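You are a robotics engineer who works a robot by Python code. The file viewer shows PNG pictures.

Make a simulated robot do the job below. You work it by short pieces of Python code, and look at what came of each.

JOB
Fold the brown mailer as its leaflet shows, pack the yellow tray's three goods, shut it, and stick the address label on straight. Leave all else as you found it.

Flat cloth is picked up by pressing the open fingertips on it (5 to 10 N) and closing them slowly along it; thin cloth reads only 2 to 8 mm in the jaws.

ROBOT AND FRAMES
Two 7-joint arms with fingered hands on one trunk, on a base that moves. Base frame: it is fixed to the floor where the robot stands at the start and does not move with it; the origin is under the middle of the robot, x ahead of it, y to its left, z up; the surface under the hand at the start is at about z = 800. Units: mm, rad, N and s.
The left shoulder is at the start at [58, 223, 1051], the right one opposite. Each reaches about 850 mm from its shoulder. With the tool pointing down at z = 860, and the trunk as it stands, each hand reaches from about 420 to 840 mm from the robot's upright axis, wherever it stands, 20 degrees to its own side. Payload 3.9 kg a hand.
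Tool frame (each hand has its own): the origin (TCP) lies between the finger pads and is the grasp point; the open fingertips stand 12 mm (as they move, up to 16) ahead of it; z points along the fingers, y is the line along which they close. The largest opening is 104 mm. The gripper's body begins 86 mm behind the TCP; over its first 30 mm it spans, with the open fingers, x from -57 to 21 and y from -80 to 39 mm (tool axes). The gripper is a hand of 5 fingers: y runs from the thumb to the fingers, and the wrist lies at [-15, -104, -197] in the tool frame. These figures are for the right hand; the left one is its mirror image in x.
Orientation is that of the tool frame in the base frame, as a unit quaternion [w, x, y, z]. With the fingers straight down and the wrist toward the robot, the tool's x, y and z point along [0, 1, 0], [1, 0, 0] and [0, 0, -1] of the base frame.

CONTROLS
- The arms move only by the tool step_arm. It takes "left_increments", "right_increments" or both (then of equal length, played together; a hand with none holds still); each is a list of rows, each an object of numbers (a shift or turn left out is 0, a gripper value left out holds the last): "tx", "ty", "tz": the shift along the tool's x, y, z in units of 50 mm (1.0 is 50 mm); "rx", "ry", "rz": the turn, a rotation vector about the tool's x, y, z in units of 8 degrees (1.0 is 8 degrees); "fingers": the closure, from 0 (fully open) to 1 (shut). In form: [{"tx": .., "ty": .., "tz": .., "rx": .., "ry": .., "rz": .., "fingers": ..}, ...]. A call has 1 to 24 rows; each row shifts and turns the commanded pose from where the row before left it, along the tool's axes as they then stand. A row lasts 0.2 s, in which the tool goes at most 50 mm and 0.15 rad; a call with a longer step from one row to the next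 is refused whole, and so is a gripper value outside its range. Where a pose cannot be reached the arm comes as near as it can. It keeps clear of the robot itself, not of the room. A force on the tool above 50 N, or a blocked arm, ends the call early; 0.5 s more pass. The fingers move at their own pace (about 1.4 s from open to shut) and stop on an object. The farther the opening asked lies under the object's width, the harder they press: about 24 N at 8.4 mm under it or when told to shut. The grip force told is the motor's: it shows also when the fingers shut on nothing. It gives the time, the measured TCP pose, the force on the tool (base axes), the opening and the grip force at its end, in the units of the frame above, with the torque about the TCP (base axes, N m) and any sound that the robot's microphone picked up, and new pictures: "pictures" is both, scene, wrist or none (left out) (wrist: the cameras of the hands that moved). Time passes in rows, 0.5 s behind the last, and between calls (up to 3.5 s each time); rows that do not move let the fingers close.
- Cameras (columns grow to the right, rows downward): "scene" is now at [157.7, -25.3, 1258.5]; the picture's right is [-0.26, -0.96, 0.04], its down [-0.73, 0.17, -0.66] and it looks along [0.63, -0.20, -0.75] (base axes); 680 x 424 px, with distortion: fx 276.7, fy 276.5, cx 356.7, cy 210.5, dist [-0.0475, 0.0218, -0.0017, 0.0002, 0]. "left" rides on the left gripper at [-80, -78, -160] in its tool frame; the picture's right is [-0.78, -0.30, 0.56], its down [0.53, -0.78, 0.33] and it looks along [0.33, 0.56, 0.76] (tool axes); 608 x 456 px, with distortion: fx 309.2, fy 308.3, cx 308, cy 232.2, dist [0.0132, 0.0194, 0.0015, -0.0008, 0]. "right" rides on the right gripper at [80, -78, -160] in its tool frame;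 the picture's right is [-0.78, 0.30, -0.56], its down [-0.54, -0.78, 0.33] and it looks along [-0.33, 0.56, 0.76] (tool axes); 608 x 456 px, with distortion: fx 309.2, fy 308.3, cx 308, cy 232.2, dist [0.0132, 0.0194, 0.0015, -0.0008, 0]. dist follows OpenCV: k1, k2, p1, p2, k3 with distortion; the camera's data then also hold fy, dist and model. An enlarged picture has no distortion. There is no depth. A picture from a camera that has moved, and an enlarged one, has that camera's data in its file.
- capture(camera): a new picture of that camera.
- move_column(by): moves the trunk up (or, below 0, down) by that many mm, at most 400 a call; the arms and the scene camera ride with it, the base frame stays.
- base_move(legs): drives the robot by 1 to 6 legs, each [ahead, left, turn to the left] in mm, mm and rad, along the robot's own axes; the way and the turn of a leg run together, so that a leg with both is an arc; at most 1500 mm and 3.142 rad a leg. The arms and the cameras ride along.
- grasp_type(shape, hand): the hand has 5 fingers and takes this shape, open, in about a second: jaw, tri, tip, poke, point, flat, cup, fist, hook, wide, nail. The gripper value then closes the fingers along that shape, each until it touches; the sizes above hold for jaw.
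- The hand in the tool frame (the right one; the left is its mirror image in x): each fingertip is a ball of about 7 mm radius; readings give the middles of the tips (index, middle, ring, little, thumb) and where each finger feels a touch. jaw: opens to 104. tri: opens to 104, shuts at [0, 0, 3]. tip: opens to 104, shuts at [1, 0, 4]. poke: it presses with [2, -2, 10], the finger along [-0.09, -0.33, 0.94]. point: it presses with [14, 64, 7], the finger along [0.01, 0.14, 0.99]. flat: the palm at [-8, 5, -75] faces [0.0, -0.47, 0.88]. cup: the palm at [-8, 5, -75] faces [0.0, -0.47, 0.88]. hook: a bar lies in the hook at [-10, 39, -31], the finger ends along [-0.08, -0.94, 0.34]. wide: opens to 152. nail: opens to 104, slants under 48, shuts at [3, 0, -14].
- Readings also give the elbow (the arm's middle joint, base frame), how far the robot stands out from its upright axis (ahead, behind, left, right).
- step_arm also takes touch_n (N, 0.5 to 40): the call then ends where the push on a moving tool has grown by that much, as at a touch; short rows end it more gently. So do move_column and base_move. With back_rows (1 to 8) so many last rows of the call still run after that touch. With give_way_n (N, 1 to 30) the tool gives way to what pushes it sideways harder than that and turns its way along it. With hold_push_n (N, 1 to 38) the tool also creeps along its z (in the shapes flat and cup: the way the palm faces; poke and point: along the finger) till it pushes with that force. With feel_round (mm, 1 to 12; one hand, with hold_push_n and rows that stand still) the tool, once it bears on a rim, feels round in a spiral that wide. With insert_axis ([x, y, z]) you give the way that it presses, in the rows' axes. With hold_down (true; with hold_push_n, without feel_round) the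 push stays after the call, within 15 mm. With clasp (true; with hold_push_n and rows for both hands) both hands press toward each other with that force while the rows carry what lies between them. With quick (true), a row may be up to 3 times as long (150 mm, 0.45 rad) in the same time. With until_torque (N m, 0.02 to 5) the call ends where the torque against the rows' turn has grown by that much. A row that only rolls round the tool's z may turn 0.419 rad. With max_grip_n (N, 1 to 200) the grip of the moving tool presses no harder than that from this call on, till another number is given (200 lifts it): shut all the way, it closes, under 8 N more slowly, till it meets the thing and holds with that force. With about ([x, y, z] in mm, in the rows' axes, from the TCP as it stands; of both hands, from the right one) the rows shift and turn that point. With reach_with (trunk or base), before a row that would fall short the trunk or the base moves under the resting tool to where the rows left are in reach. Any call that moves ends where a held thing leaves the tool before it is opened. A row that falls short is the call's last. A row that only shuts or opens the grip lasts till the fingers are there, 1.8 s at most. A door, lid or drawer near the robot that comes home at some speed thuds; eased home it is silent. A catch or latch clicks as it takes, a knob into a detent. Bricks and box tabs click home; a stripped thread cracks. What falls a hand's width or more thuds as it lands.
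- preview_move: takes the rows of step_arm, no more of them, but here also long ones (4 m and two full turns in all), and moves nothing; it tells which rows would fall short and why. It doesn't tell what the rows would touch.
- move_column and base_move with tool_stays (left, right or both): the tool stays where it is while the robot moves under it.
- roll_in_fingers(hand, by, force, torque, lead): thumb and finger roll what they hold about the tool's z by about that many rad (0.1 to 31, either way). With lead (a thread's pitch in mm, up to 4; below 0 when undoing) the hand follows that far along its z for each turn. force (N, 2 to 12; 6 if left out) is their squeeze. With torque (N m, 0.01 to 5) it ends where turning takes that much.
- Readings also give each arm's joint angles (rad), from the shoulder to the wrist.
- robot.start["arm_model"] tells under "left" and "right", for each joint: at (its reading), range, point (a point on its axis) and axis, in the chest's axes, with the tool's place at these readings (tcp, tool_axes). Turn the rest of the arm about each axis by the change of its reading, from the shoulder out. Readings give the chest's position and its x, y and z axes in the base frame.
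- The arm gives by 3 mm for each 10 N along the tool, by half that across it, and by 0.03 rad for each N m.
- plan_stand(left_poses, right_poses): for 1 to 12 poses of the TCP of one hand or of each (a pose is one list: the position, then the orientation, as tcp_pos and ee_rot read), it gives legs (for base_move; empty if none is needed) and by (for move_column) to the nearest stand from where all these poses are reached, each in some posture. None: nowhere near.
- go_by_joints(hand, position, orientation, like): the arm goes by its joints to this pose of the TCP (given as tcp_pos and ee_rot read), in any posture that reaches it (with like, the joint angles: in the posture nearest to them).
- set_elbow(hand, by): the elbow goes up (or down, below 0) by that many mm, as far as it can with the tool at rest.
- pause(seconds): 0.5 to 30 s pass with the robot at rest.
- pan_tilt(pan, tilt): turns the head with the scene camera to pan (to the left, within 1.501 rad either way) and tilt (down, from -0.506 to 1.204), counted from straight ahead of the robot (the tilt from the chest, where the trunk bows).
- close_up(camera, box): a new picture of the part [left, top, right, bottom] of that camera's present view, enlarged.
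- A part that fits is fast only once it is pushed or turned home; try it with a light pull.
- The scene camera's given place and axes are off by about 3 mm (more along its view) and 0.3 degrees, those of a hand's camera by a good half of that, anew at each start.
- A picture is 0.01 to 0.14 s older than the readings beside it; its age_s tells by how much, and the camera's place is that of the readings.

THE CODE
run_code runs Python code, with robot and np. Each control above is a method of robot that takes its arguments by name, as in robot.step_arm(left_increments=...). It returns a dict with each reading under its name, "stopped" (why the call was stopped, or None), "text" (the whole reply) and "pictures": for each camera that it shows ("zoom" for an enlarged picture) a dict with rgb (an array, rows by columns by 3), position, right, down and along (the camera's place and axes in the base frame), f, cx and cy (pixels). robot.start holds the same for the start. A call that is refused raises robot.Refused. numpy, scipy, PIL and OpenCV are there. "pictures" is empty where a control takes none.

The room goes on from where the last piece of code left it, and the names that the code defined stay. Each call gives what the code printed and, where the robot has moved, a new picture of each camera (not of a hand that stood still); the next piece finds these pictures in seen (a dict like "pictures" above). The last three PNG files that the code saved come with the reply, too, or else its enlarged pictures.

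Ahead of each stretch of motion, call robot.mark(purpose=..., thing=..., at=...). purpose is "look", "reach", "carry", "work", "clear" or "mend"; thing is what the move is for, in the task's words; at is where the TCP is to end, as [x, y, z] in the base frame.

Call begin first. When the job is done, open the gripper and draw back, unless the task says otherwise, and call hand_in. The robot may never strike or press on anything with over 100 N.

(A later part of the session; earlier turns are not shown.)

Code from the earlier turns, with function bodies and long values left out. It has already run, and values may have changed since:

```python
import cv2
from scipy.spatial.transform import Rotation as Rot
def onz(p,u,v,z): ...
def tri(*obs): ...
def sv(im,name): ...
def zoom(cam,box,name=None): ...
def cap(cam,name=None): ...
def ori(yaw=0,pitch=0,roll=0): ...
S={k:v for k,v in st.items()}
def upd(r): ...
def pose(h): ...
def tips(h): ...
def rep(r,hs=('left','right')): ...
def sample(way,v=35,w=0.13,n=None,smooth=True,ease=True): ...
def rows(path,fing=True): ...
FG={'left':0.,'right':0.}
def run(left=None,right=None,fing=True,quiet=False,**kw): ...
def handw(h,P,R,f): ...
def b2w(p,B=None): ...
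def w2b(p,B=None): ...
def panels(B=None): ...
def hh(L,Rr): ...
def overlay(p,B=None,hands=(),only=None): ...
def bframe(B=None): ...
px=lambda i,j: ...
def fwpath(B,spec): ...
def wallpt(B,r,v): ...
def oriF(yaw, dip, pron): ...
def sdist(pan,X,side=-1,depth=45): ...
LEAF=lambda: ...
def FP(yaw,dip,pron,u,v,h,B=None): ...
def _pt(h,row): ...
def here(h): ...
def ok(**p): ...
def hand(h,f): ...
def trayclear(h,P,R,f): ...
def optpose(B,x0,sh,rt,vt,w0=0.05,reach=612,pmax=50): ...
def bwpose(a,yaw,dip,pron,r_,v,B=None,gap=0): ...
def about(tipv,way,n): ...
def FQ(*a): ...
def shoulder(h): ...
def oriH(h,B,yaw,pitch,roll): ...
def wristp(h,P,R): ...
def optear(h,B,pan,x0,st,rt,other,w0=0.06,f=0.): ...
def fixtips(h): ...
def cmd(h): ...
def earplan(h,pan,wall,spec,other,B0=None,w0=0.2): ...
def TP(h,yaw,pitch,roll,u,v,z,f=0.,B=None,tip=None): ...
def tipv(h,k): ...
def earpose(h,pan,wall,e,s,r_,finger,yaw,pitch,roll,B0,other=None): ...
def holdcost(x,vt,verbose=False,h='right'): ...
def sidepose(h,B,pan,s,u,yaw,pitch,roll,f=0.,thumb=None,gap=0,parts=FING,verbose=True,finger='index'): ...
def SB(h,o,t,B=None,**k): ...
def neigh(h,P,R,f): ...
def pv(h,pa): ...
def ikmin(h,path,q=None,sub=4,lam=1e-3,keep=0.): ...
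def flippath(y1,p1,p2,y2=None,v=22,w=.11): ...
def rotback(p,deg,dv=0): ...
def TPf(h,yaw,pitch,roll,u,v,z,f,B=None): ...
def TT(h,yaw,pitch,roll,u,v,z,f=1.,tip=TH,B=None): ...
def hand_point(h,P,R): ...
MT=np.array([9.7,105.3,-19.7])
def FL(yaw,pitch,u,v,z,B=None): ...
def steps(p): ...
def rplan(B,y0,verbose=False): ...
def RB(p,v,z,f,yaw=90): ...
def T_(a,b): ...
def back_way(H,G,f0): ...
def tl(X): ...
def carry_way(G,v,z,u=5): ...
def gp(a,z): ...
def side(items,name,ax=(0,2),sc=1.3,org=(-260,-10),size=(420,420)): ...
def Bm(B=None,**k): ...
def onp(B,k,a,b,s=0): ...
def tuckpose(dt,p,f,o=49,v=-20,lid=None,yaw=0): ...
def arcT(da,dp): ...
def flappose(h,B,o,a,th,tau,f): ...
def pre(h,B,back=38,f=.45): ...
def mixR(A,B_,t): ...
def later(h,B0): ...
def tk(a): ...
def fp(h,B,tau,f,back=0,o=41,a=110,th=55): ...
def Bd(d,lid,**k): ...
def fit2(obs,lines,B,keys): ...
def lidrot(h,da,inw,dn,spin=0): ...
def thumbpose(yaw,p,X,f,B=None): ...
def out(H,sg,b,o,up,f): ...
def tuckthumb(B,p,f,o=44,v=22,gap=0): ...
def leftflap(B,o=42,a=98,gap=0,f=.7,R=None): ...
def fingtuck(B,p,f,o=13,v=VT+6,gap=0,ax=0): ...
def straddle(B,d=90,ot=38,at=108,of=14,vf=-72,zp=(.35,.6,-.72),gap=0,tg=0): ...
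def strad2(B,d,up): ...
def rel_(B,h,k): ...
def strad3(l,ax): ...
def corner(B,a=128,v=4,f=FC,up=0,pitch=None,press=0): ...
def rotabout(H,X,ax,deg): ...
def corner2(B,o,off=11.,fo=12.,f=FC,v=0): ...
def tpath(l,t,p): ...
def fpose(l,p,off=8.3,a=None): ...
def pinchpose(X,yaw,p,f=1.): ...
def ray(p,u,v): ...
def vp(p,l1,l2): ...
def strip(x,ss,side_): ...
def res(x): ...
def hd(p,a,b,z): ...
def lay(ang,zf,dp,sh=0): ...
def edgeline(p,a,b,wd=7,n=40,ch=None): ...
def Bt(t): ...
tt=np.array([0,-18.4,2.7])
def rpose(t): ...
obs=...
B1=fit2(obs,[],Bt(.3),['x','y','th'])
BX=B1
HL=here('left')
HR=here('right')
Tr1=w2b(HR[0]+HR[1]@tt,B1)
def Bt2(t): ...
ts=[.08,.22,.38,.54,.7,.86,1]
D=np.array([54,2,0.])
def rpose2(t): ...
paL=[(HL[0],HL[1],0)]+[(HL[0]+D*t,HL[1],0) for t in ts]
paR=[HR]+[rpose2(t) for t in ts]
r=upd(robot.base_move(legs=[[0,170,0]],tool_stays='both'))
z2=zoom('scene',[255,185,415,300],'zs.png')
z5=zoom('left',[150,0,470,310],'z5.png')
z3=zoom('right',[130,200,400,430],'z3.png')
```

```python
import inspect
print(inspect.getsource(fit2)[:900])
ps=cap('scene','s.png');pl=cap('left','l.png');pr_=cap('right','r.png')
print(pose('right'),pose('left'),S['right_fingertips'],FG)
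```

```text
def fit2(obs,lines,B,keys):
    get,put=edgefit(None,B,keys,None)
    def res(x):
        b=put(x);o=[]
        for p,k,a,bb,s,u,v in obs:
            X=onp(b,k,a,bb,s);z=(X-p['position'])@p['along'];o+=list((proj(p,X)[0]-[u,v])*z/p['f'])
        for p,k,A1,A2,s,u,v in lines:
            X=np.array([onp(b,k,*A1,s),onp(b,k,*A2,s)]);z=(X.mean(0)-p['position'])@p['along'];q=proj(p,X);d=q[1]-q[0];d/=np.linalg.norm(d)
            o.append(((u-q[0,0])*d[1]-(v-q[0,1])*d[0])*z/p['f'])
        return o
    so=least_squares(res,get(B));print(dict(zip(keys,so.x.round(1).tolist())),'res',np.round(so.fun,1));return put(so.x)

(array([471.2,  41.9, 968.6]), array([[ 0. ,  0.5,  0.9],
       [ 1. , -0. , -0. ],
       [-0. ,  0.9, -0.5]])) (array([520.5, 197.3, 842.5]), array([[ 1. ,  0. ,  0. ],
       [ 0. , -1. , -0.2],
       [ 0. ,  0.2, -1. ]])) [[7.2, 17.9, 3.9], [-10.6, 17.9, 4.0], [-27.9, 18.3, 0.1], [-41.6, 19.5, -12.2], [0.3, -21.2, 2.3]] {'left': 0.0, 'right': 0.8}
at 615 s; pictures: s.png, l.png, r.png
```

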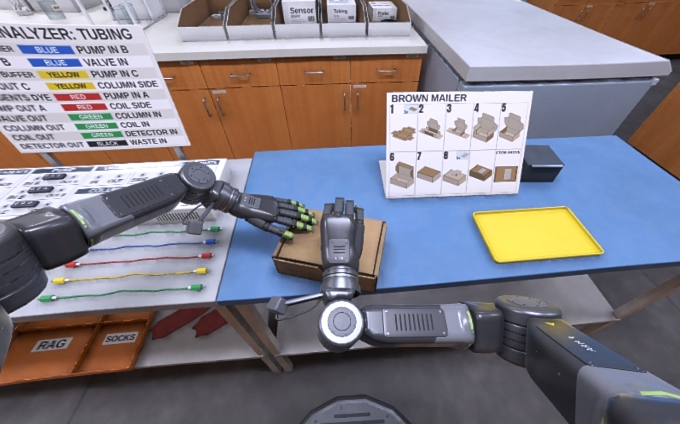

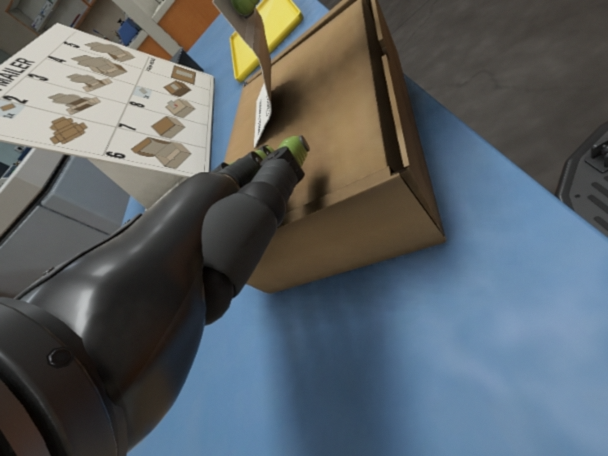

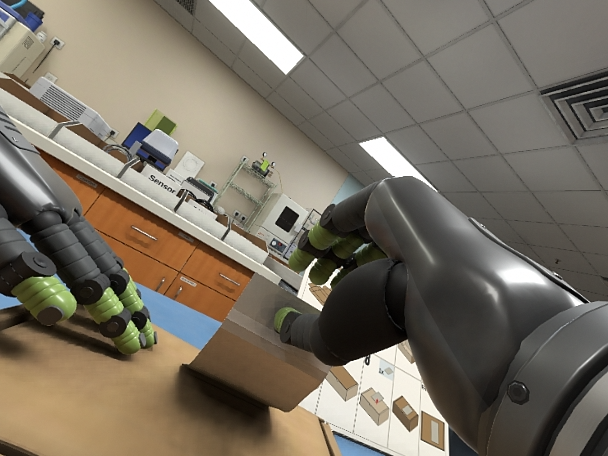

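```python
B0_=dict(BX);B0_['c']=np.array([480.,48.]);B0_['th']=-14.
obs=[(z2,'front',72.5,-115.5,0,113,267),(z2,'front',72.5,115.5,0,488,341),(z2,'front',0,-117,-1.3,134,324),(z2,'front',0,117,-1.3,486,393),(z2,'back',73,-115.5,0,524,134),
(z5,'lid',150,107.5,0,420,241),(z5,'front',72.5,-115.5,0,447,240),(z5,'floor',-76.5,119,0,503,351),(z5,'floor',76.5,119,0,244,430)]
B2=fit2(obs,[],B0_,['c','th'])
print(B2['c'],B2['th'])
sv(np.hstack([cv2.resize(overlay(z2,B2),(680,490)),cv2.resize(overlay(z5,B2),(680,490))]),'o.png')
print(z2['rgb'].shape,z5['rgb'].shape,z3['rgb'].shape)
```

```text
Traceback (most recent call last):
  File "code319", line 5, in <module>
    B2=fit2(obs,[],B0_,['c','th'])
  File "code238", line 11, in fit2
    so=least_squares(res,get(B));print(dict(zip(keys,so.x.round(1).tolist())),'res',np.round(so.fun,1));return put(so.x)
                         ~~~^^^
  File "code30", line 4, in get
    def get(B): return np.array([B['c'][0] if k=='x' else B['c'][1] if k=='y' else B[k] for k in keys],float)
                       ~~~~~~~~^^^^^^^^^^^^^^^^^^^^^^^^^^^^^^^^^^^^^^^^^^^^^^^^^^^^^^^^^^^^^^^^^^^^^^^^^^^^^^
ValueError: setting an array element with a sequence. The requested array has an inhomogeneous shape after 1 dimensions. The detected shape was (2,) + inhomogeneous part.
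at 615 s; pictures: none, as the robot has not moved
```

```python
B2=fit2(obs,[],B0_,['x','y','th'])
print(B2['c'],B2['th'])
sv(np.hstack([cv2.resize(overlay(z2,B2),(680,490)),cv2.resize(overlay(z5,B2),(680,490))]),'o.png')
print(z2['rgb'].shape,z5['rgb'].shape,z3['rgb'].shape)
```

```text
{'x': 487.8, 'y': 54.4, 'th': -14.3} res [ 0.5  3.1  1.5  0.6  2.4  1.8  0.7  0.6  1.7  0.3 -1.2  0.6  0.2  2.7  0.5  3.2 -0.3  2.9]
[487.8  54.4] -14.303647065176389
(423, 680, 3) (454, 608, 3) (454, 608, 3)
at 615 s; pictures: o.png
```

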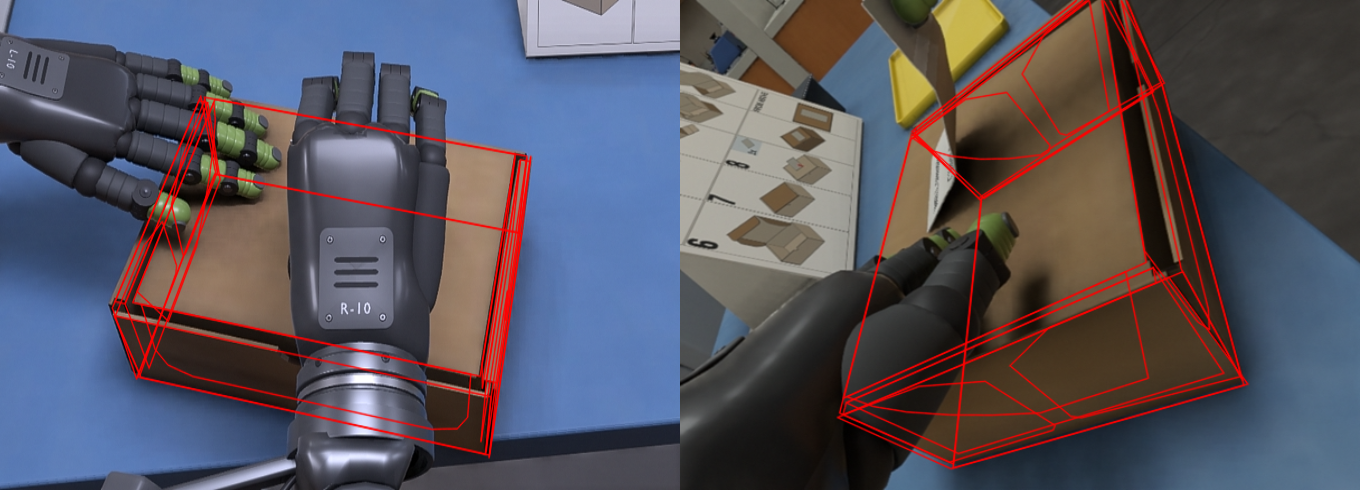

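```python
BX=B2
zl=zoom('left',[190,0,370,170],'zl.png');zr=zoom('right',[160,240,380,430],'zr.png')
print(zl['rgb'].shape,zr['rgb'].shape)
print(w2b(tips('right')).round(1)); print(w2b(tips('left')).round(1))
```

```text
(454, 608, 3) (454, 608, 3)
[[ -3.   -6.6 182. ]
 [  1.  -24.  182. ]
 [  1.5 -41.6 184.3]
 [ -5.5 -57.2 191.2]
 [-20.8 -17.7 148.3]]
[[  9.6  56.4  81.6]
 [ 33.8  52.8  78.1]
 [ 53.1  67.7  82.2]
 [ 67.6  95.6  91. ]
 [-29.4  90.2  97.4]]
at 615 s; pictures: zl.png, zr.png
```

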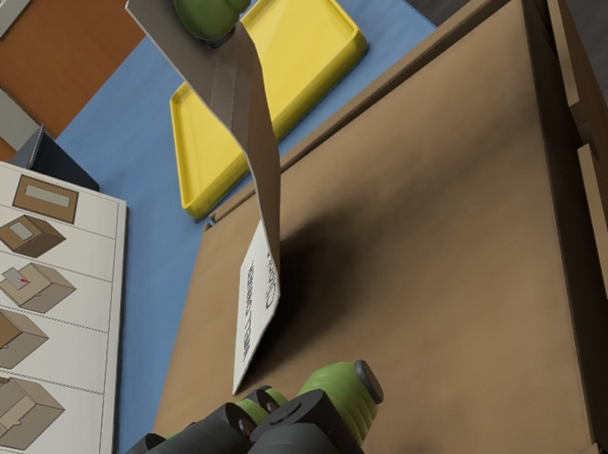

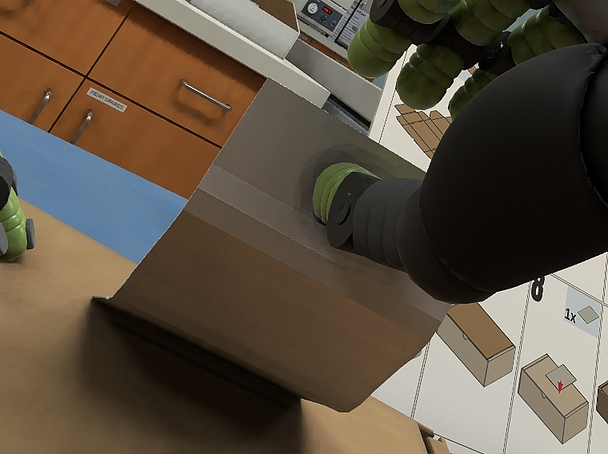

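```python
for a,b in [((127,6),(267,78)),((236,138),(192,196)),((281,293),(110,299)),((234,394),(91,297))]:
    X,e=tri((zl,*a),(zr,*b));print(w2b(X).round(1),round(e,1))
print(w2b(np.ravel(onz(zl,234,394,b2w([0,0,75])[2]))),w2b(np.ravel(onz(zl,240,268,b2w([0,0,75])[2]))))
print(bframe(BX))
```

```text
[-17.4  15.1 161.8] 0.4
[-16.6  15.1 128.4] 0.5
[ 2.  17.8 91.8] 0.2
[35.7 21.9 76.3] 0.3
[37. 20. 75.] [ 47.1 -55.7  75. ]
(array([487.8,  54.4, 800.5]), array([[ 1. ,  0.2,  0. ],
       [-0.2,  1. ,  0. ],
       [ 0. ,  0. ,  1. ]]))
at 615 s; pictures: none, as the robot has not moved
```

```python
for a,b in [((261,221),(345,411)),((258,62),(447,308))]:
    X,e=tri((zl,*a),(zr,*b));print(w2b(X).round(1),round(e,1))
zl2=zoom('left',[190,0,310,90],'zl.png');zr2=zoom('right',[240,265,340,340],'zr.png')
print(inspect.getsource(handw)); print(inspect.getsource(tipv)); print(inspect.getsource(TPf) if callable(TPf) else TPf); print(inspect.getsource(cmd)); print(MT)
```

```text
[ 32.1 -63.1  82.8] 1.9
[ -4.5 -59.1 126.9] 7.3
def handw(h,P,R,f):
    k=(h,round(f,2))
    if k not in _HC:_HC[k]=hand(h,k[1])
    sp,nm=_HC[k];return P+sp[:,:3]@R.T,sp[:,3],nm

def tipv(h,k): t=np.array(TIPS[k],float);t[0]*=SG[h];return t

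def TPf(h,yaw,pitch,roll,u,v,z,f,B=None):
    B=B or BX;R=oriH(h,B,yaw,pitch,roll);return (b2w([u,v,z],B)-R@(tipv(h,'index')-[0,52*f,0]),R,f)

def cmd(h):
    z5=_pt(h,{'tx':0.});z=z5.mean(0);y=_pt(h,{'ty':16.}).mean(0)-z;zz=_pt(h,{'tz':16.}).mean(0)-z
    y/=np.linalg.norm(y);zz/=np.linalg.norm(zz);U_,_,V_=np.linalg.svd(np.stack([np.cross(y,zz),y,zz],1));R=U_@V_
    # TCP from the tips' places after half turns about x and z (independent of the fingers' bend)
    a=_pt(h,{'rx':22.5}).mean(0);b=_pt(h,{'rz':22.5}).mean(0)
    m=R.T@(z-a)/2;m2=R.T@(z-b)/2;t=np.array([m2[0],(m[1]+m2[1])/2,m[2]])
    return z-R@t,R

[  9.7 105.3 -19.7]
at 615 s; pictures: zl.png, zr.png
```

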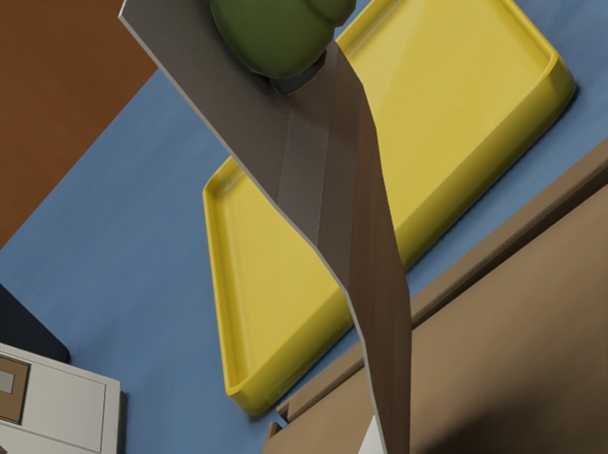

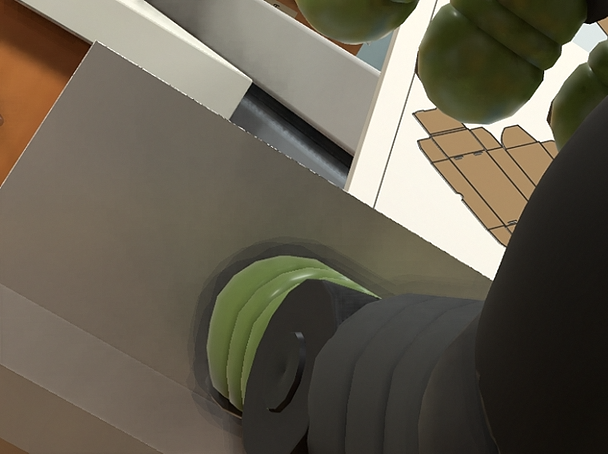

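```python
def onpl(p,u,v,X0,n):
    o,d=ray(p,u,v);return o+d*((X0-o)@n)/(d@n)
O,M=bframe(BX)
for hdg in (4,7,10):
    n=M@np.array([np.cos(np.radians(hdg)),np.sin(np.radians(hdg)),0]);X0=b2w([-17.4,15.1,161.8])
    print(hdg,[w2b(onpl(zr2,*q,X0,n)).round(1) for q in [(96,42),(345,190),(488,278)]])
X,r,nm=handw('right',*here('right'));i=[k for k,n in enumerate(nm) if n=='thumb'];print(np.c_[w2b(X[i]),r[i]].round(1))
np.set_printoptions(precision=3,suppress=True);print(pose('right')[1],here('right'))
```

```text
4 [array([-17.4,  14.8, 162.6]), array([-15.3, -14.5, 162.8]), array([-14.1, -32.4, 162.7])]
7 [array([-17.4,  14.8, 162.6]), array([-13.7, -14.9, 162.7]), array([-11.5, -33.2, 162.6])]
10 [array([-17.4,  14.8, 162.6]), array([-12.1, -15.2, 162.6]), array([ -8.7, -34. , 162.4])]
[[-105.3  -30.8  188.5   15. ]
 [-102.3  -30.5  185.6   15.7]
 [ -99.3  -30.2  182.7   16.3]
 [ -96.3  -29.9  179.8   17. ]
 [ -93.3  -29.6  176.9   17.7]
 [ -90.3  -29.2  174.    18.3]
 [ -87.3  -28.9  171.1   19. ]
 [ -87.3  -28.9  171.1   19. ]
 [ -84.5  -28.5  167.8   17.6]
 [ -81.8  -28.1  164.6   16.2]
 [ -79.   -27.7  161.3   14.8]
 [ -76.2  -27.3  158.1   13.4]
 [ -73.4  -26.9  154.8   12. ]
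 [ -73.4  -26.9  154.8   12. ]
 [ -69.4  -26.2  153.1   11.7]
 [ -65.4  -25.4  151.3   11.4]
 [ -61.4  -24.7  149.6   11.1]
 [ -57.4  -23.9  147.8   10.9]
 [ -53.3  -23.2  146.1   10.6]
 [ -49.3  -22.4  144.3   10.3]
 [ -45.3  -21.7  142.6   10. ]
 [ -45.3  -21.7  142.6   10. ]
 [ -41.1  -20.9  143.9    9.5]
 [ -36.9  -20.2  145.1    9. ]
 [ -32.7  -19.4  146.4    8.5]
 [ -28.5  -18.7  147.7    8. ]
 [ -24.3  -17.9  149.     7.5]
 [ -20.1  -17.2  150.2    7. ]
 [ -14.5  -19.6  146.     2. ]
 [ -16.   -12.8  146.     2. ]]
[[ 0.031  0.471  0.882]
 [ 1.    -0.012 -0.029]
 [-0.003  0.882 -0.471]] (array([470.939,  42.589, 967.914]), array([[ 0.032,  0.469,  0.883],
       [ 0.999, -0.014, -0.029],
       [-0.001,  0.883, -0.469]]), 0.8)
at 615 s; pictures: scene
```

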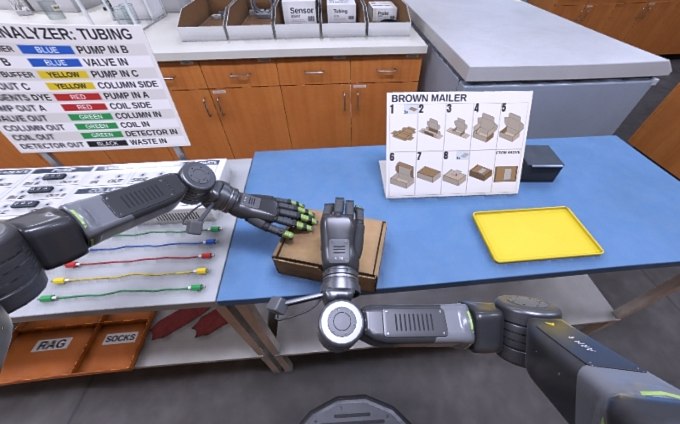

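```python
H0=here('right');tt=np.array(S['right_fingertips'][4])
def thumbpose(X,yaw,p,f): R=ori(yaw,p,0);return (b2w(X)-R@tt,R,f)
T0=w2b(H0[0]+H0[1]@tt);print(T0)
way=[H0,thumbpose([-29,-20,148],-4.5,54,0.8),thumbpose([-37,-22.3,146],-7,45,0.8)]
pa=sample(way,v=8,w=0.05)
print(len(pa),ok(right=pa),hh((*pose('left')[:2],-1),pa[-1]))
print([w2b(p[0]+p[1]@tt).round(1).tolist() for p in pa])
```

```text
[-21.199 -17.092 147.609]
9 True (95, 'index', 'thumb')
[[-21.2, -17.1, 147.6], [-22.4, -17.6, 147.8], [-24.8, -18.5, 147.9], [-27.1, -19.4, 148.0], [-29.4, -20.1, 148.0], [-31.6, -20.8, 147.8], [-33.8, -21.5, 147.2], [-36.0, -22.0, 146.4], [-37.0, -22.3, 146.0]]
at 615 s; pictures: scene
```

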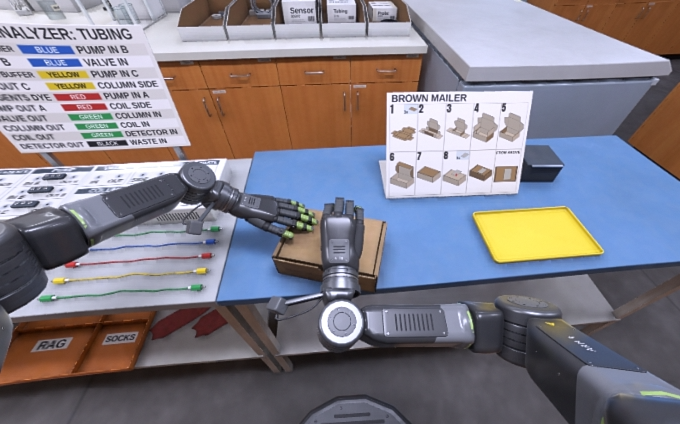

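```python
robot.mark(purpose='mend',thing='address label',at=pa[-1][0].round(1).tolist())
r=run(right=pa,fing=False,touch_n=3)
zl=zoom('left',[180,0,400,165],'zl.png');zr=zoom('right',[170,230,410,410],'zr.png')
print(w2b(tips('right')).round(1))
```

```text
t 617.5 stopped: None
left [520.8 196.9 842.4] F [0.6, 1.7, 0.8] M [-0.1, -0.05, 0.05] w 0.0 q [1.34, 0.74, -1.67, 1.21, 2.36, -0.97, -1.48]
right [460.1  40.  964.2] F [0.9, -0.2, 0.5] M [0.0, 0.0, 0.01] w 21.2 q [0.7, 0.17, -1.32, 2.02, 2.4, 1.74, -1.92]
  | left_touch: [-, [10.7, 105.5, -13.9], -, -, -]
  | right_touch: [-, -, -, -, [-0.5, -16.9, 9.3]]
  | right joints allow a turn about the tool's z of: [0.873, -0.698]
[[ -8.9 -11.8 173.6]
 [ -6.6 -29.4 173.5]
 [ -6.8 -46.9 176.6]
 [-12.9 -61.5 186.1]
 [-36.5 -22.2 147.1]]
at 618 s; pictures: scene, right, zl.png, zr.png
```

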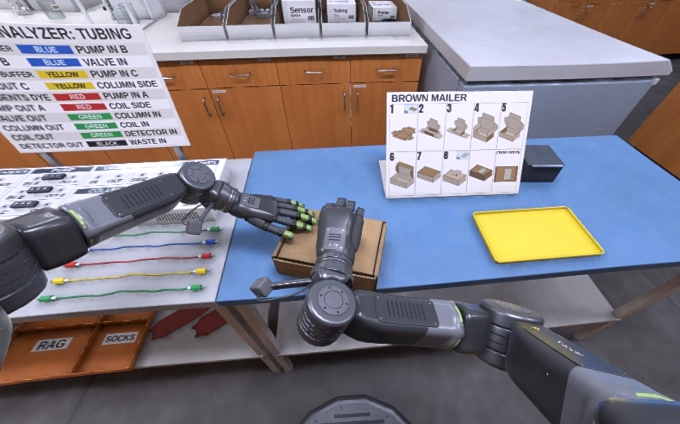

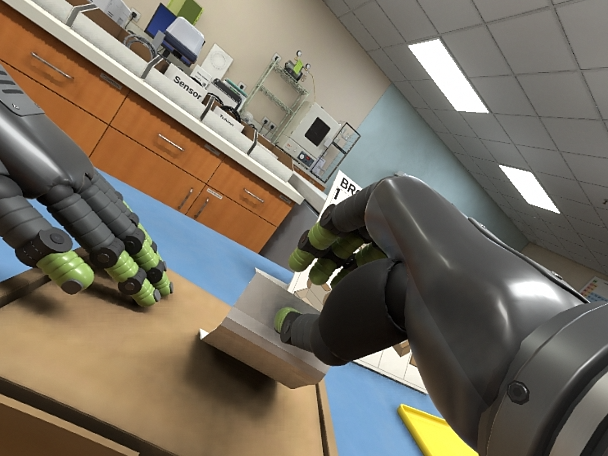

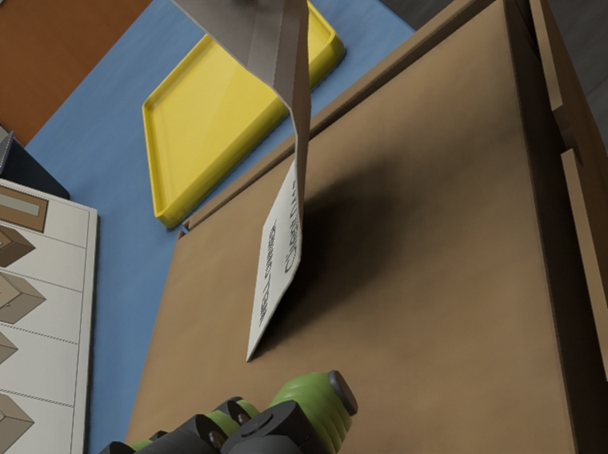

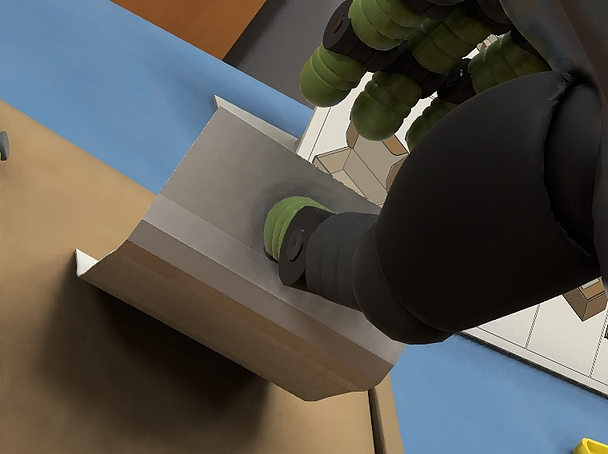

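```python
for a,b in [((276,91),(143,220)),((299,264),(84,278)),((248,361),(77,249))]:
    X,e=tri((zl,*a),(zr,*b));print(w2b(X).round(1),round(e,1))
print(hd(zl,(248,361),(262,229),b2w([0,0,75])[2]))
print(w2b(tips('left')).round(1),S['left_fingertips'])
zl2=zoom('left',[180,0,300,90],'zl.png');zr2=zoom('right',[230,250,330,325],'zr.png')
r=robot.pause(seconds=0.5);upd(r);rep(r)
```

```text
[-34.1   8.4 126.5] 1.1
[-10.    7.7  89.8] 1.1
[21.8 10.1 75.7] 1.0
(array([21.1, 10.5, 75. ]), array([ 24.1, -63.6,  75. ]), np.float64(2.3))
[[  9.9  56.3  82. ]
 [ 34.9  52.6  80.1]
 [ 53.5  67.6  82.7]
 [ 67.9  95.6  91.3]
 [-29.1  90.2  97.6]] [[-11.8, 95.7, -23.6], [11.2, 105.6, -19.7], [33.2, 96.9, -23.7], [54.9, 75.8, -36.1], [-39.8, 55.9, -46.8]]
t 618.1 stopped: None
left [520.7 196.9 842.1] F [0.9, 0.5, 0.5] M [-0.11, 0.02, 0.02] w 0.0 q [1.34, 0.74, -1.67, 1.21, 2.36, -0.97, -1.48]
right [460.2  39.9 964.1] F [-1.0, 0.1, 0.2] M [0.01, 0.01, -0.02] w 24.2 q [0.7, 0.17, -1.32, 2.02, 2.4, 1.74, -1.92]
  | left_mean force: [0.0, 0.37, 1.19]
  | left_touch: [-, [11.3, 105.5, -13.7], -, -, -]
  | right_mean force: [0.22, -0.11, -0.48]
  | right_touch: [-, -, -, -, [-0.4, -17.0, 8.3]]
at 618 s; pictures: scene, right, zl.png, zr.png
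```

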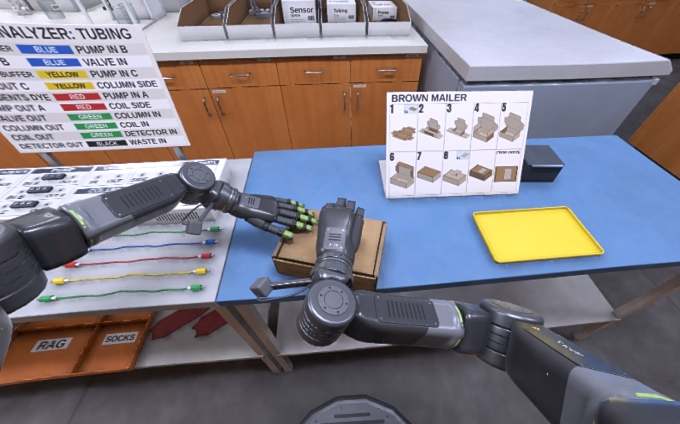

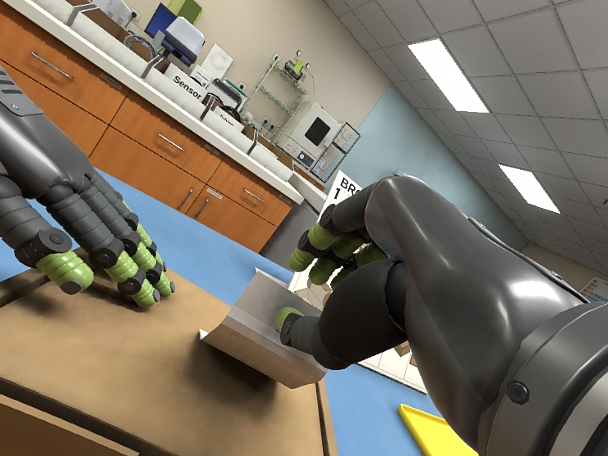

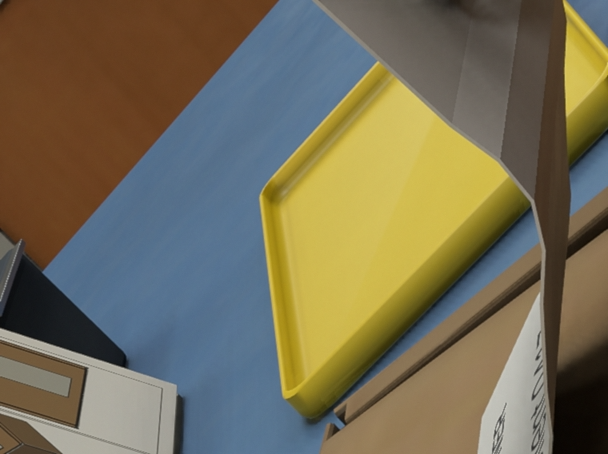

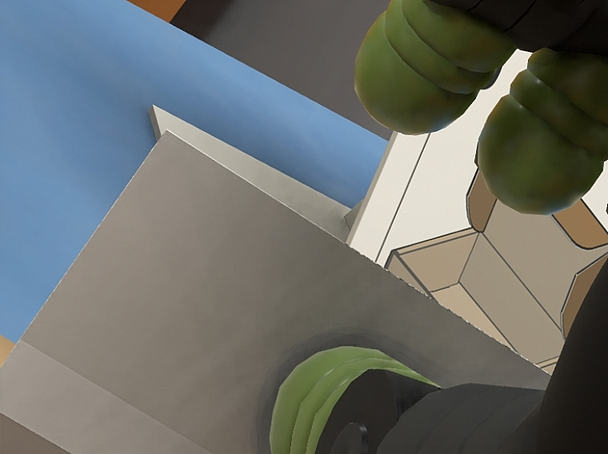

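```python
zb=zoom('left',[200,0,440,180],'zl.png')
sv(overlay(zb,BX,only=['lid','back']),'o.png')
for k in ['lid','back']:
    o,a,b,n,poly=panels(BX)[k];print(k,w2b(o+poly[:,:1]*a+poly[:,1:]*b).round(1))
```

```text
lid [[  78.  -107.5   74. ]
 [ -72.  -107.5   73.9]
 [ -72.   107.5   73.9]
 [  78.   107.5   74. ]]
back [[  76.5 -115.5    1. ]
 [  78.  -115.5   74. ]
 [  78.   115.5   74. ]
 [  76.5  115.5    1. ]]
at 618 s; pictures: zl.png, o.png
```

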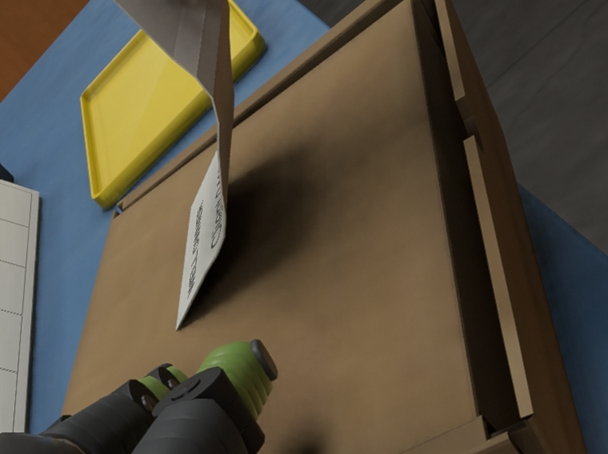

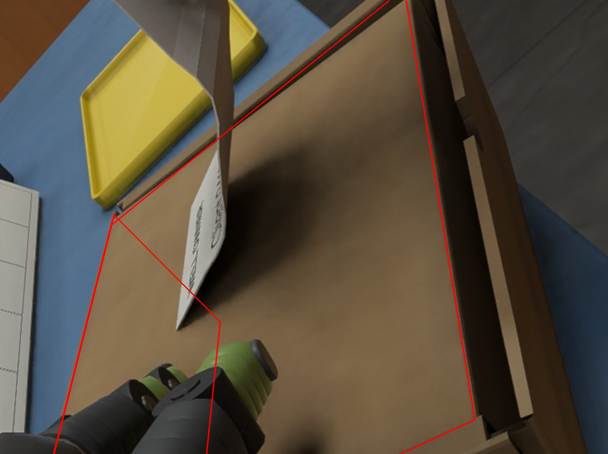

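```python
ZL=lambda z:b2w([0,0,z])[2]
for nm_,a,b,z in [('back',(65,405),(112,222),74.7),('front',(472,400),(412,20),72),('far',(178,322),(190,214),75.5)]:
    A,B_,e=edgeline(zb,a,b,wd=5);print(nm_,A.round(1),B_.round(1),round(e,2),hd(zb,A,B_,ZL(z)))
A,B_,e=edgeline(zb,(250,122),(390,12),wd=4);print('right',hd(zb,A,B_,ZL(73.5)),e)
zz=zoom('left',[255,50,315,140],'zl.png')
```

```text
back [ 62.8 404.4] [110.1 221.5] 0.09 (array([78.9,  8.9, 74.7]), array([  78.2, -109. ,   74.7]), np.float64(-0.3))
front [473.4 399.8] [413.   19.8] 0.34 (array([-71.7, 100.1,  72. ]), array([-72.6, -84. ,  72. ]), np.float64(-0.3))
far [178.3 322. ] [188.8 213.9] 3.47 (array([20.3,  7.6, 75.5]), array([ 23.5, -59.2,  75.5]), np.float64(2.8))
right (array([  -0.8, -104.9,   73.5]), array([ -65.2, -100.6,   73.5]), np.float64(-93.8)) 0.3893708687545466
at 618 s; pictures: zl.png
```

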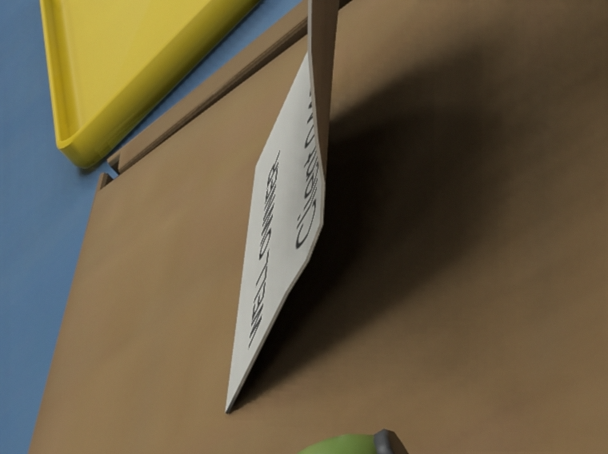

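```python
print(w2b(zz['position']).round(0))
A,B_,e=edgeline(zz,(228,400),(255,175),wd=6);print(A,B_,e,hd(zz,A,B_,ZL(75.5)))
print(hd(zz,(226,410),(256,168),ZL(75.5)))
H0=here('right');tt=np.array(S['right_fingertips'][4]);print(w2b(H0[0]+H0[1]@tt),w2b(tips('right')[4]))
```

```text
[-110.  224.  185.]
[227.213 399.908] [253.493 174.824] 4.2653054375320885 (array([20.9,  8.3, 75.5]), array([ 23. , -60.1,  75.5]), np.float64(1.8))
(array([20.8, 10.9, 75.5]), array([ 22.6, -62. ,  75.5]), np.float64(1.4))
[-37.207 -23.132 146.69 ] [-36.61  -23.025 147.799]
at 618 s; pictures: scene
```

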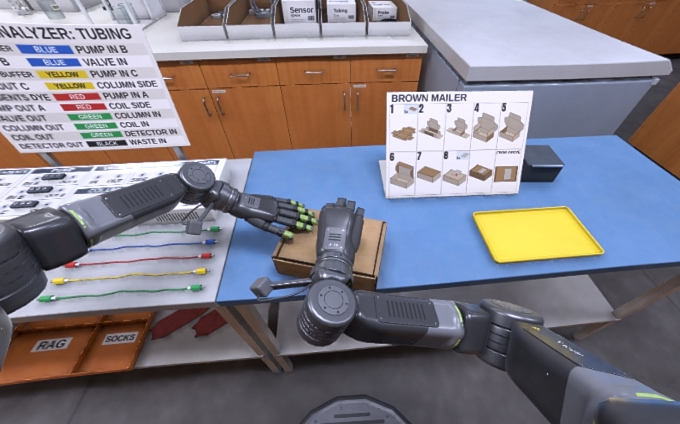

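```python
O,M=bframe(BX)
E=b2w([21.7,-25.6,75.5])
def shifted(H,d,deg,E): 
    h=rotabout(H,E,np.array([0,0,1.]),deg);return (h[0]+M@np.array(d,float),h[1],h[2])
way=[H0,shifted(H0,[3,0.5,9],0,E),shifted(H0,[20,3,12],-1,E),shifted(H0,[37.5,5.6,8],-2.1,E)]
pa=sample(way,v=8,w=0.05)
print(len(pa),ok(right=pa),hh((*pose('left')[:2],-1),pa[-1]))
robot.mark(purpose='mend',thing='address label',at=pa[-1][0].round(1).tolist())
r=run(right=pa,fing=False)
zl=zoom('left',[220,20,340,160],'zl.png');zr=zoom('right',[170,230,410,410],'zr.png')
```

```text
8 True (86, 'index', 'thumb')
t 620.0 stopped: None
left [520.7 196.5 842.2] F [0.1, -0.5, 0.7] M [-0.1, -0.01, -0.01] w 0.0 q [1.34, 0.74, -1.67, 1.21, 2.36, -0.97, -1.48]
right [496.8  38.5 971.2] F [0.7, -0.3, 0.4] M [-0.05, 0.0, 0.03] w 20.4 q [0.76, 0.15, -1.26, 1.92, 2.47, 1.7, -1.91]
  | left_touch: [-, [11.1, 105.0, -13.7], -, -, -]
  | right_touch: [-, -, -, -, [-2.0, -17.7, 9.6]]
  | right joints allow a turn about the tool's z of: [0.873, -0.698]
at 621 s; pictures: scene, right, zl.png, zr.png
```

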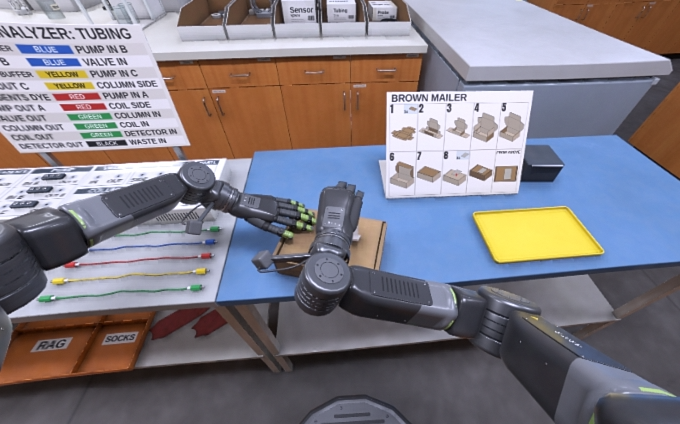

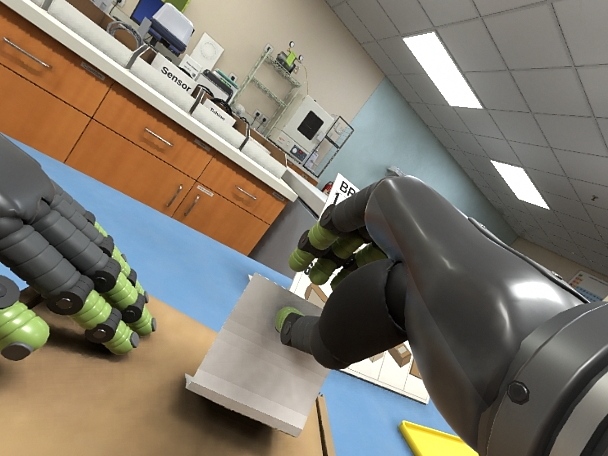

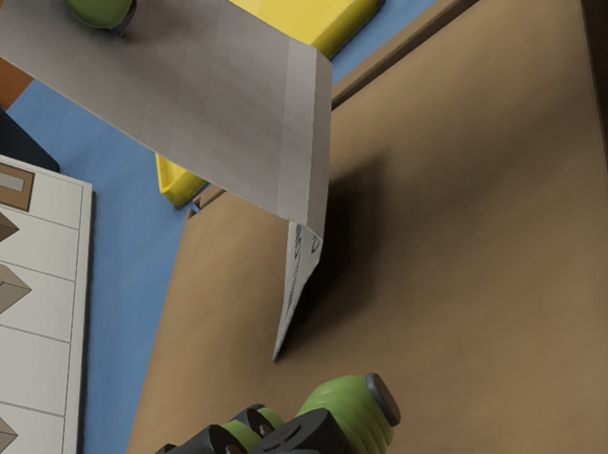

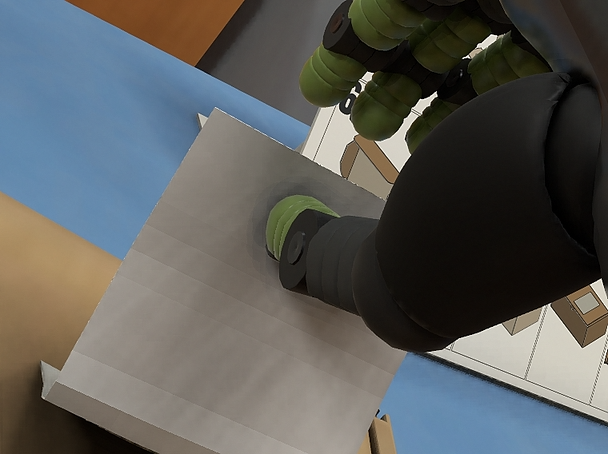

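```python
for a,b in [((0,58),(215,108)),((318,238),(54,380)),((276,361),(42,361))]:
    X,e=tri((zl,*a),(zr,*b));print(w2b(X).round(1),round(e,1))
print(hd(zl,(275,360),(289,224),ZL(75.5)))
zs=zoom('scene',[270,200,400,280],'s.png')
pl=cap('left','l.png')
```

```text
[ 11.6  16.9 162.7] 2.2
[-10.8  13.   96.9] 2.7
[19.8 11.4 76.1] 1.3
(array([18.9, 11.5, 75.5]), array([ 21.3, -51.4,  75.5]), np.float64(2.2))
at 621 s; pictures: s.png, l.png
```

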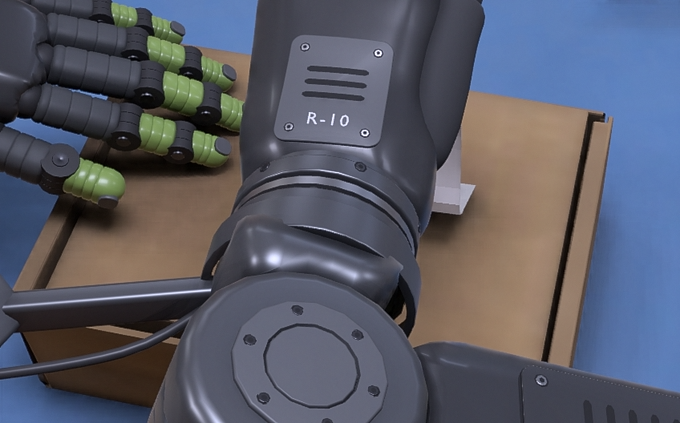

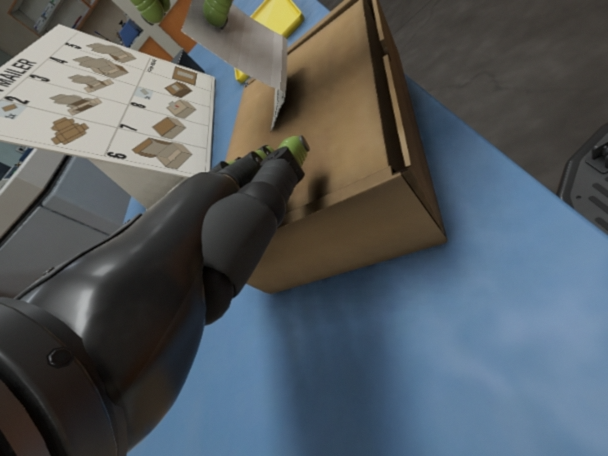

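```python
H0=here('right');T0=w2b(H0[0]+H0[1]@tt);print(T0)
way=[H0,thumbpose(T0+[-1,0,18],-9.1,49,0.8),thumbpose(T0+[2,0,36],-9.1,54,0.8)]
pa=sample(way,v=5,w=0.05)
print(len(pa),ok(right=pa))
robot.mark(purpose='mend',thing='address label',at=pa[-1][0].round(1).tolist())
r=run(right=pa,fing=False,touch_n=2)
zl=zoom('left',[170,0,370,150],'zl.png');zr=zoom('right',[150,250,420,452],'zr.png')
```

```text
[  0.386 -15.525 154.704]
10 True
t 622.9 stopped: None
left [520.7 196.6 842.6] F [0.5, -0.2, 2.4] M [-0.27, 0.02, -0.03] w 0.0 q [1.34, 0.74, -1.67, 1.21, 2.36, -0.97, -1.48]
right [ 498.5   38.8 1008.9] F [-0.7, 0.5, -0.6] M [0.03, 0.01, -0.01] w 24.0 q [0.79, 0.16, -1.31, 1.95, 2.34, 1.7, -1.91]
  | left_touch: [-, [10.8, 105.0, -13.1], -, -, -]
  | right_touch: [-, -, -, -, [-1.3, -17.5, 7.9]]
  | right joints allow a turn about the tool's z of: [0.873, -0.873]
at 623 s; pictures: scene, right, zl.png, zr.png
```

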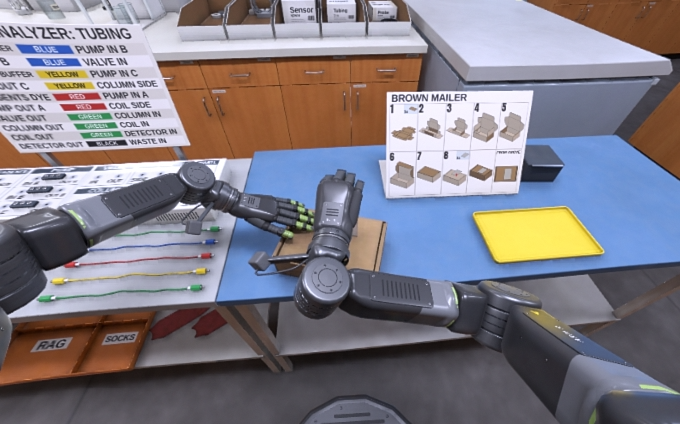

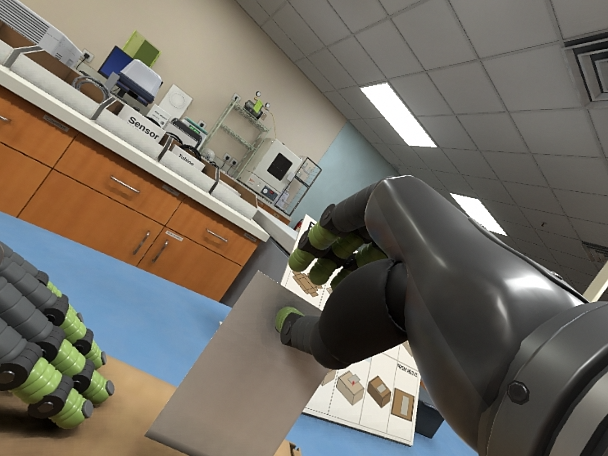

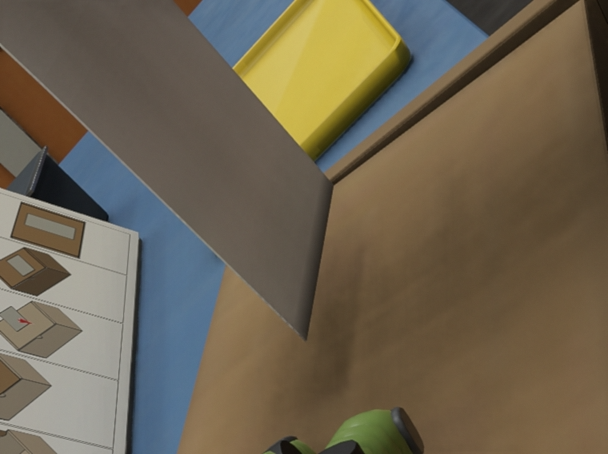

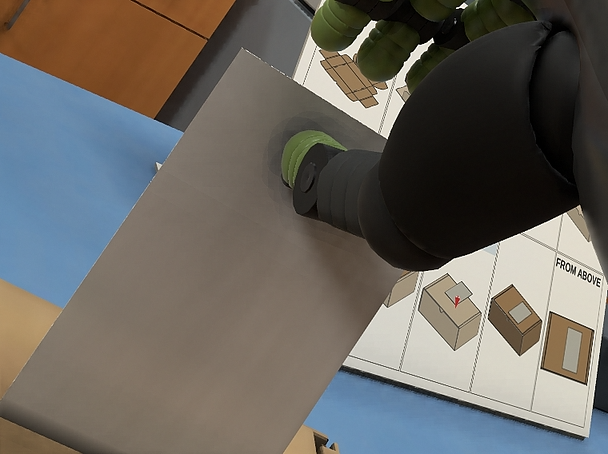

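```python
pl=cap('left');pr_=cap('right')
FLc,e=tri((zl,306,339),(pr_,145,436));print(w2b(FLc).round(1),e)
zs=zoom('scene',[300,190,400,260],'s.png')
zl3=zoom('left',[140,0,300,120],'zl.png')
print(w2b(tips('right')).round(1))
# plane of label: through far-left corner, using left edge seen in both cams
def plane(p,a,b):
    o,d1=ray(p,*a);_,d2=ray(p,*b);n=np.cross(d1,d2);return o,n/np.linalg.norm(n)
o1,n1=plane(zl,(306,339),(0,46));o2,n2=plane(zr,(2,400),(243,47));d=np.cross(n1,n2);d/=np.linalg.norm(d);print('left edge dir',(d@M).round(3))
o1,n1=plane(zl,(332,181),(175,0));o2,n2=plane(zr,(287,450),(395,280));d2=np.cross(n1,n2);d2/=np.linalg.norm(d2);print('right edge dir',(d2@M).round(3))
print(w2b(onpl(zl,332,181,o2,n2)).round(1))
```

```text
[ 5.5 17.  92.3] 0.4489984072748804
[[ 27.2  -4.1 220.5]
 [ 29.  -21.8 220.5]
 [ 27.7 -39.3 223.1]
 [ 19.9 -53.8 231.4]
 [  3.5 -13.9 189.9]]
left edge dir [ 0.049 -0.005  0.999]
right edge dir [0.023 0.028 0.999]
[  4.1 -57.9  92.4]
at 623 s; pictures: s.png, zl.png
```

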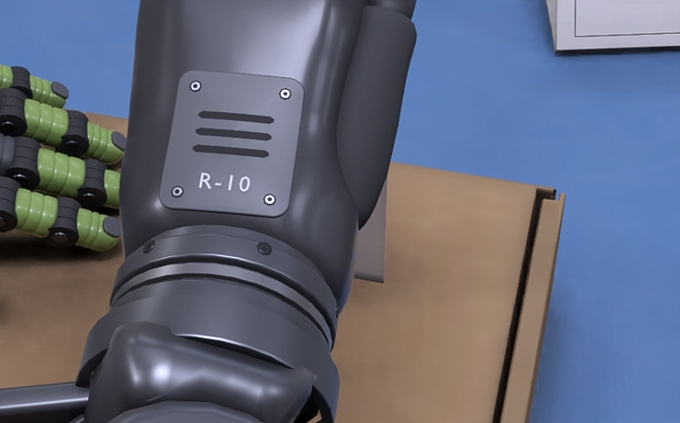

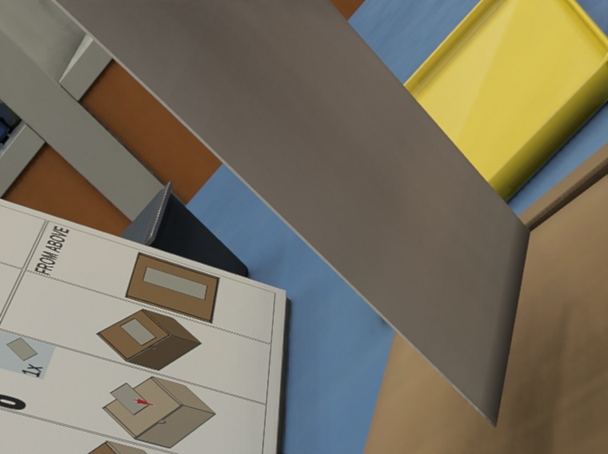

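```python
H0=here('right');T0=w2b(H0[0]+H0[1]@tt);Tm=w2b(tips('right')[4]);dT=T0-Tm;print(T0,Tm)
v0=Tm[1]+0.4
W=[(35,189),(62,183),(67.5,176),(60,171.3),(45,167.3),(28,160),(15,152.5),(6,146)]
way=[H0]+[thumbpose(np.array([u,v0,z])+dT,-9.1,p,0.8) for (u,z),p in zip(W,[54,54,54,54,54,54,54,54])]
pa1=sample(way[:4],v=11,w=0.05);pa2=sample(way[3:],v=8,w=0.05)
pa=pa1+pa2[1:]
print(len(pa),ok(right=pa),min(hh((*pose('left')[:2],-1),p)[0] for p in pa))
print([w2b(p[0]+p[1]@tt-M@dT).round(0)[[0,2]].tolist() for p in pa])
robot.mark(purpose='mend',thing='address label',at=pa[-1][0].round(1).tolist())
r=run(right=pa,fing=False)
zl=zoom('left',[210,30,330,160],'zl.png');zr=zoom('right',[170,230,410,410],'zr.png')
```

```text
[  2.093 -15.51  190.696] [  3.457 -13.949 189.943]
19 True 80
[[3.0, 190.0], [8.0, 190.0], [18.0, 190.0], [28.0, 189.0], [38.0, 189.0], [47.0, 188.0], [57.0, 185.0], [65.0, 180.0], [67.0, 176.0], [64.0, 174.0], [58.0, 170.0], [50.0, 169.0], [43.0, 167.0], [36.0, 164.0], [29.0, 160.0], [22.0, 157.0], [15.0, 153.0], [9.0, 148.0], [6.0, 146.0]]
t 627.1 stopped: None
left [520.8 196.6 842.1] F [-0.3, -1.0, 1.7] M [-0.11, -0.01, 0.03] w 0.0 q [1.34, 0.74, -1.67, 1.21, 2.36, -0.97, -1.48]
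right [499.9  38.  963.8] F [0.5, -0.1, 0.6] M [0.03, -0.03, -0.03] w 19.1 q [0.74, 0.17, -1.35, 1.86, 2.29, 1.65, -1.8]
  | left_touch: [-, [10.9, 105.0, -14.1], -, -, -]
  | right_touch: [-, -, -, -, [-1.0, -18.0, 10.3]]
  | right joints allow a turn about the tool's z of: [1.047, -0.873]
at 627 s; pictures: scene, right, zl.png, zr.png
```

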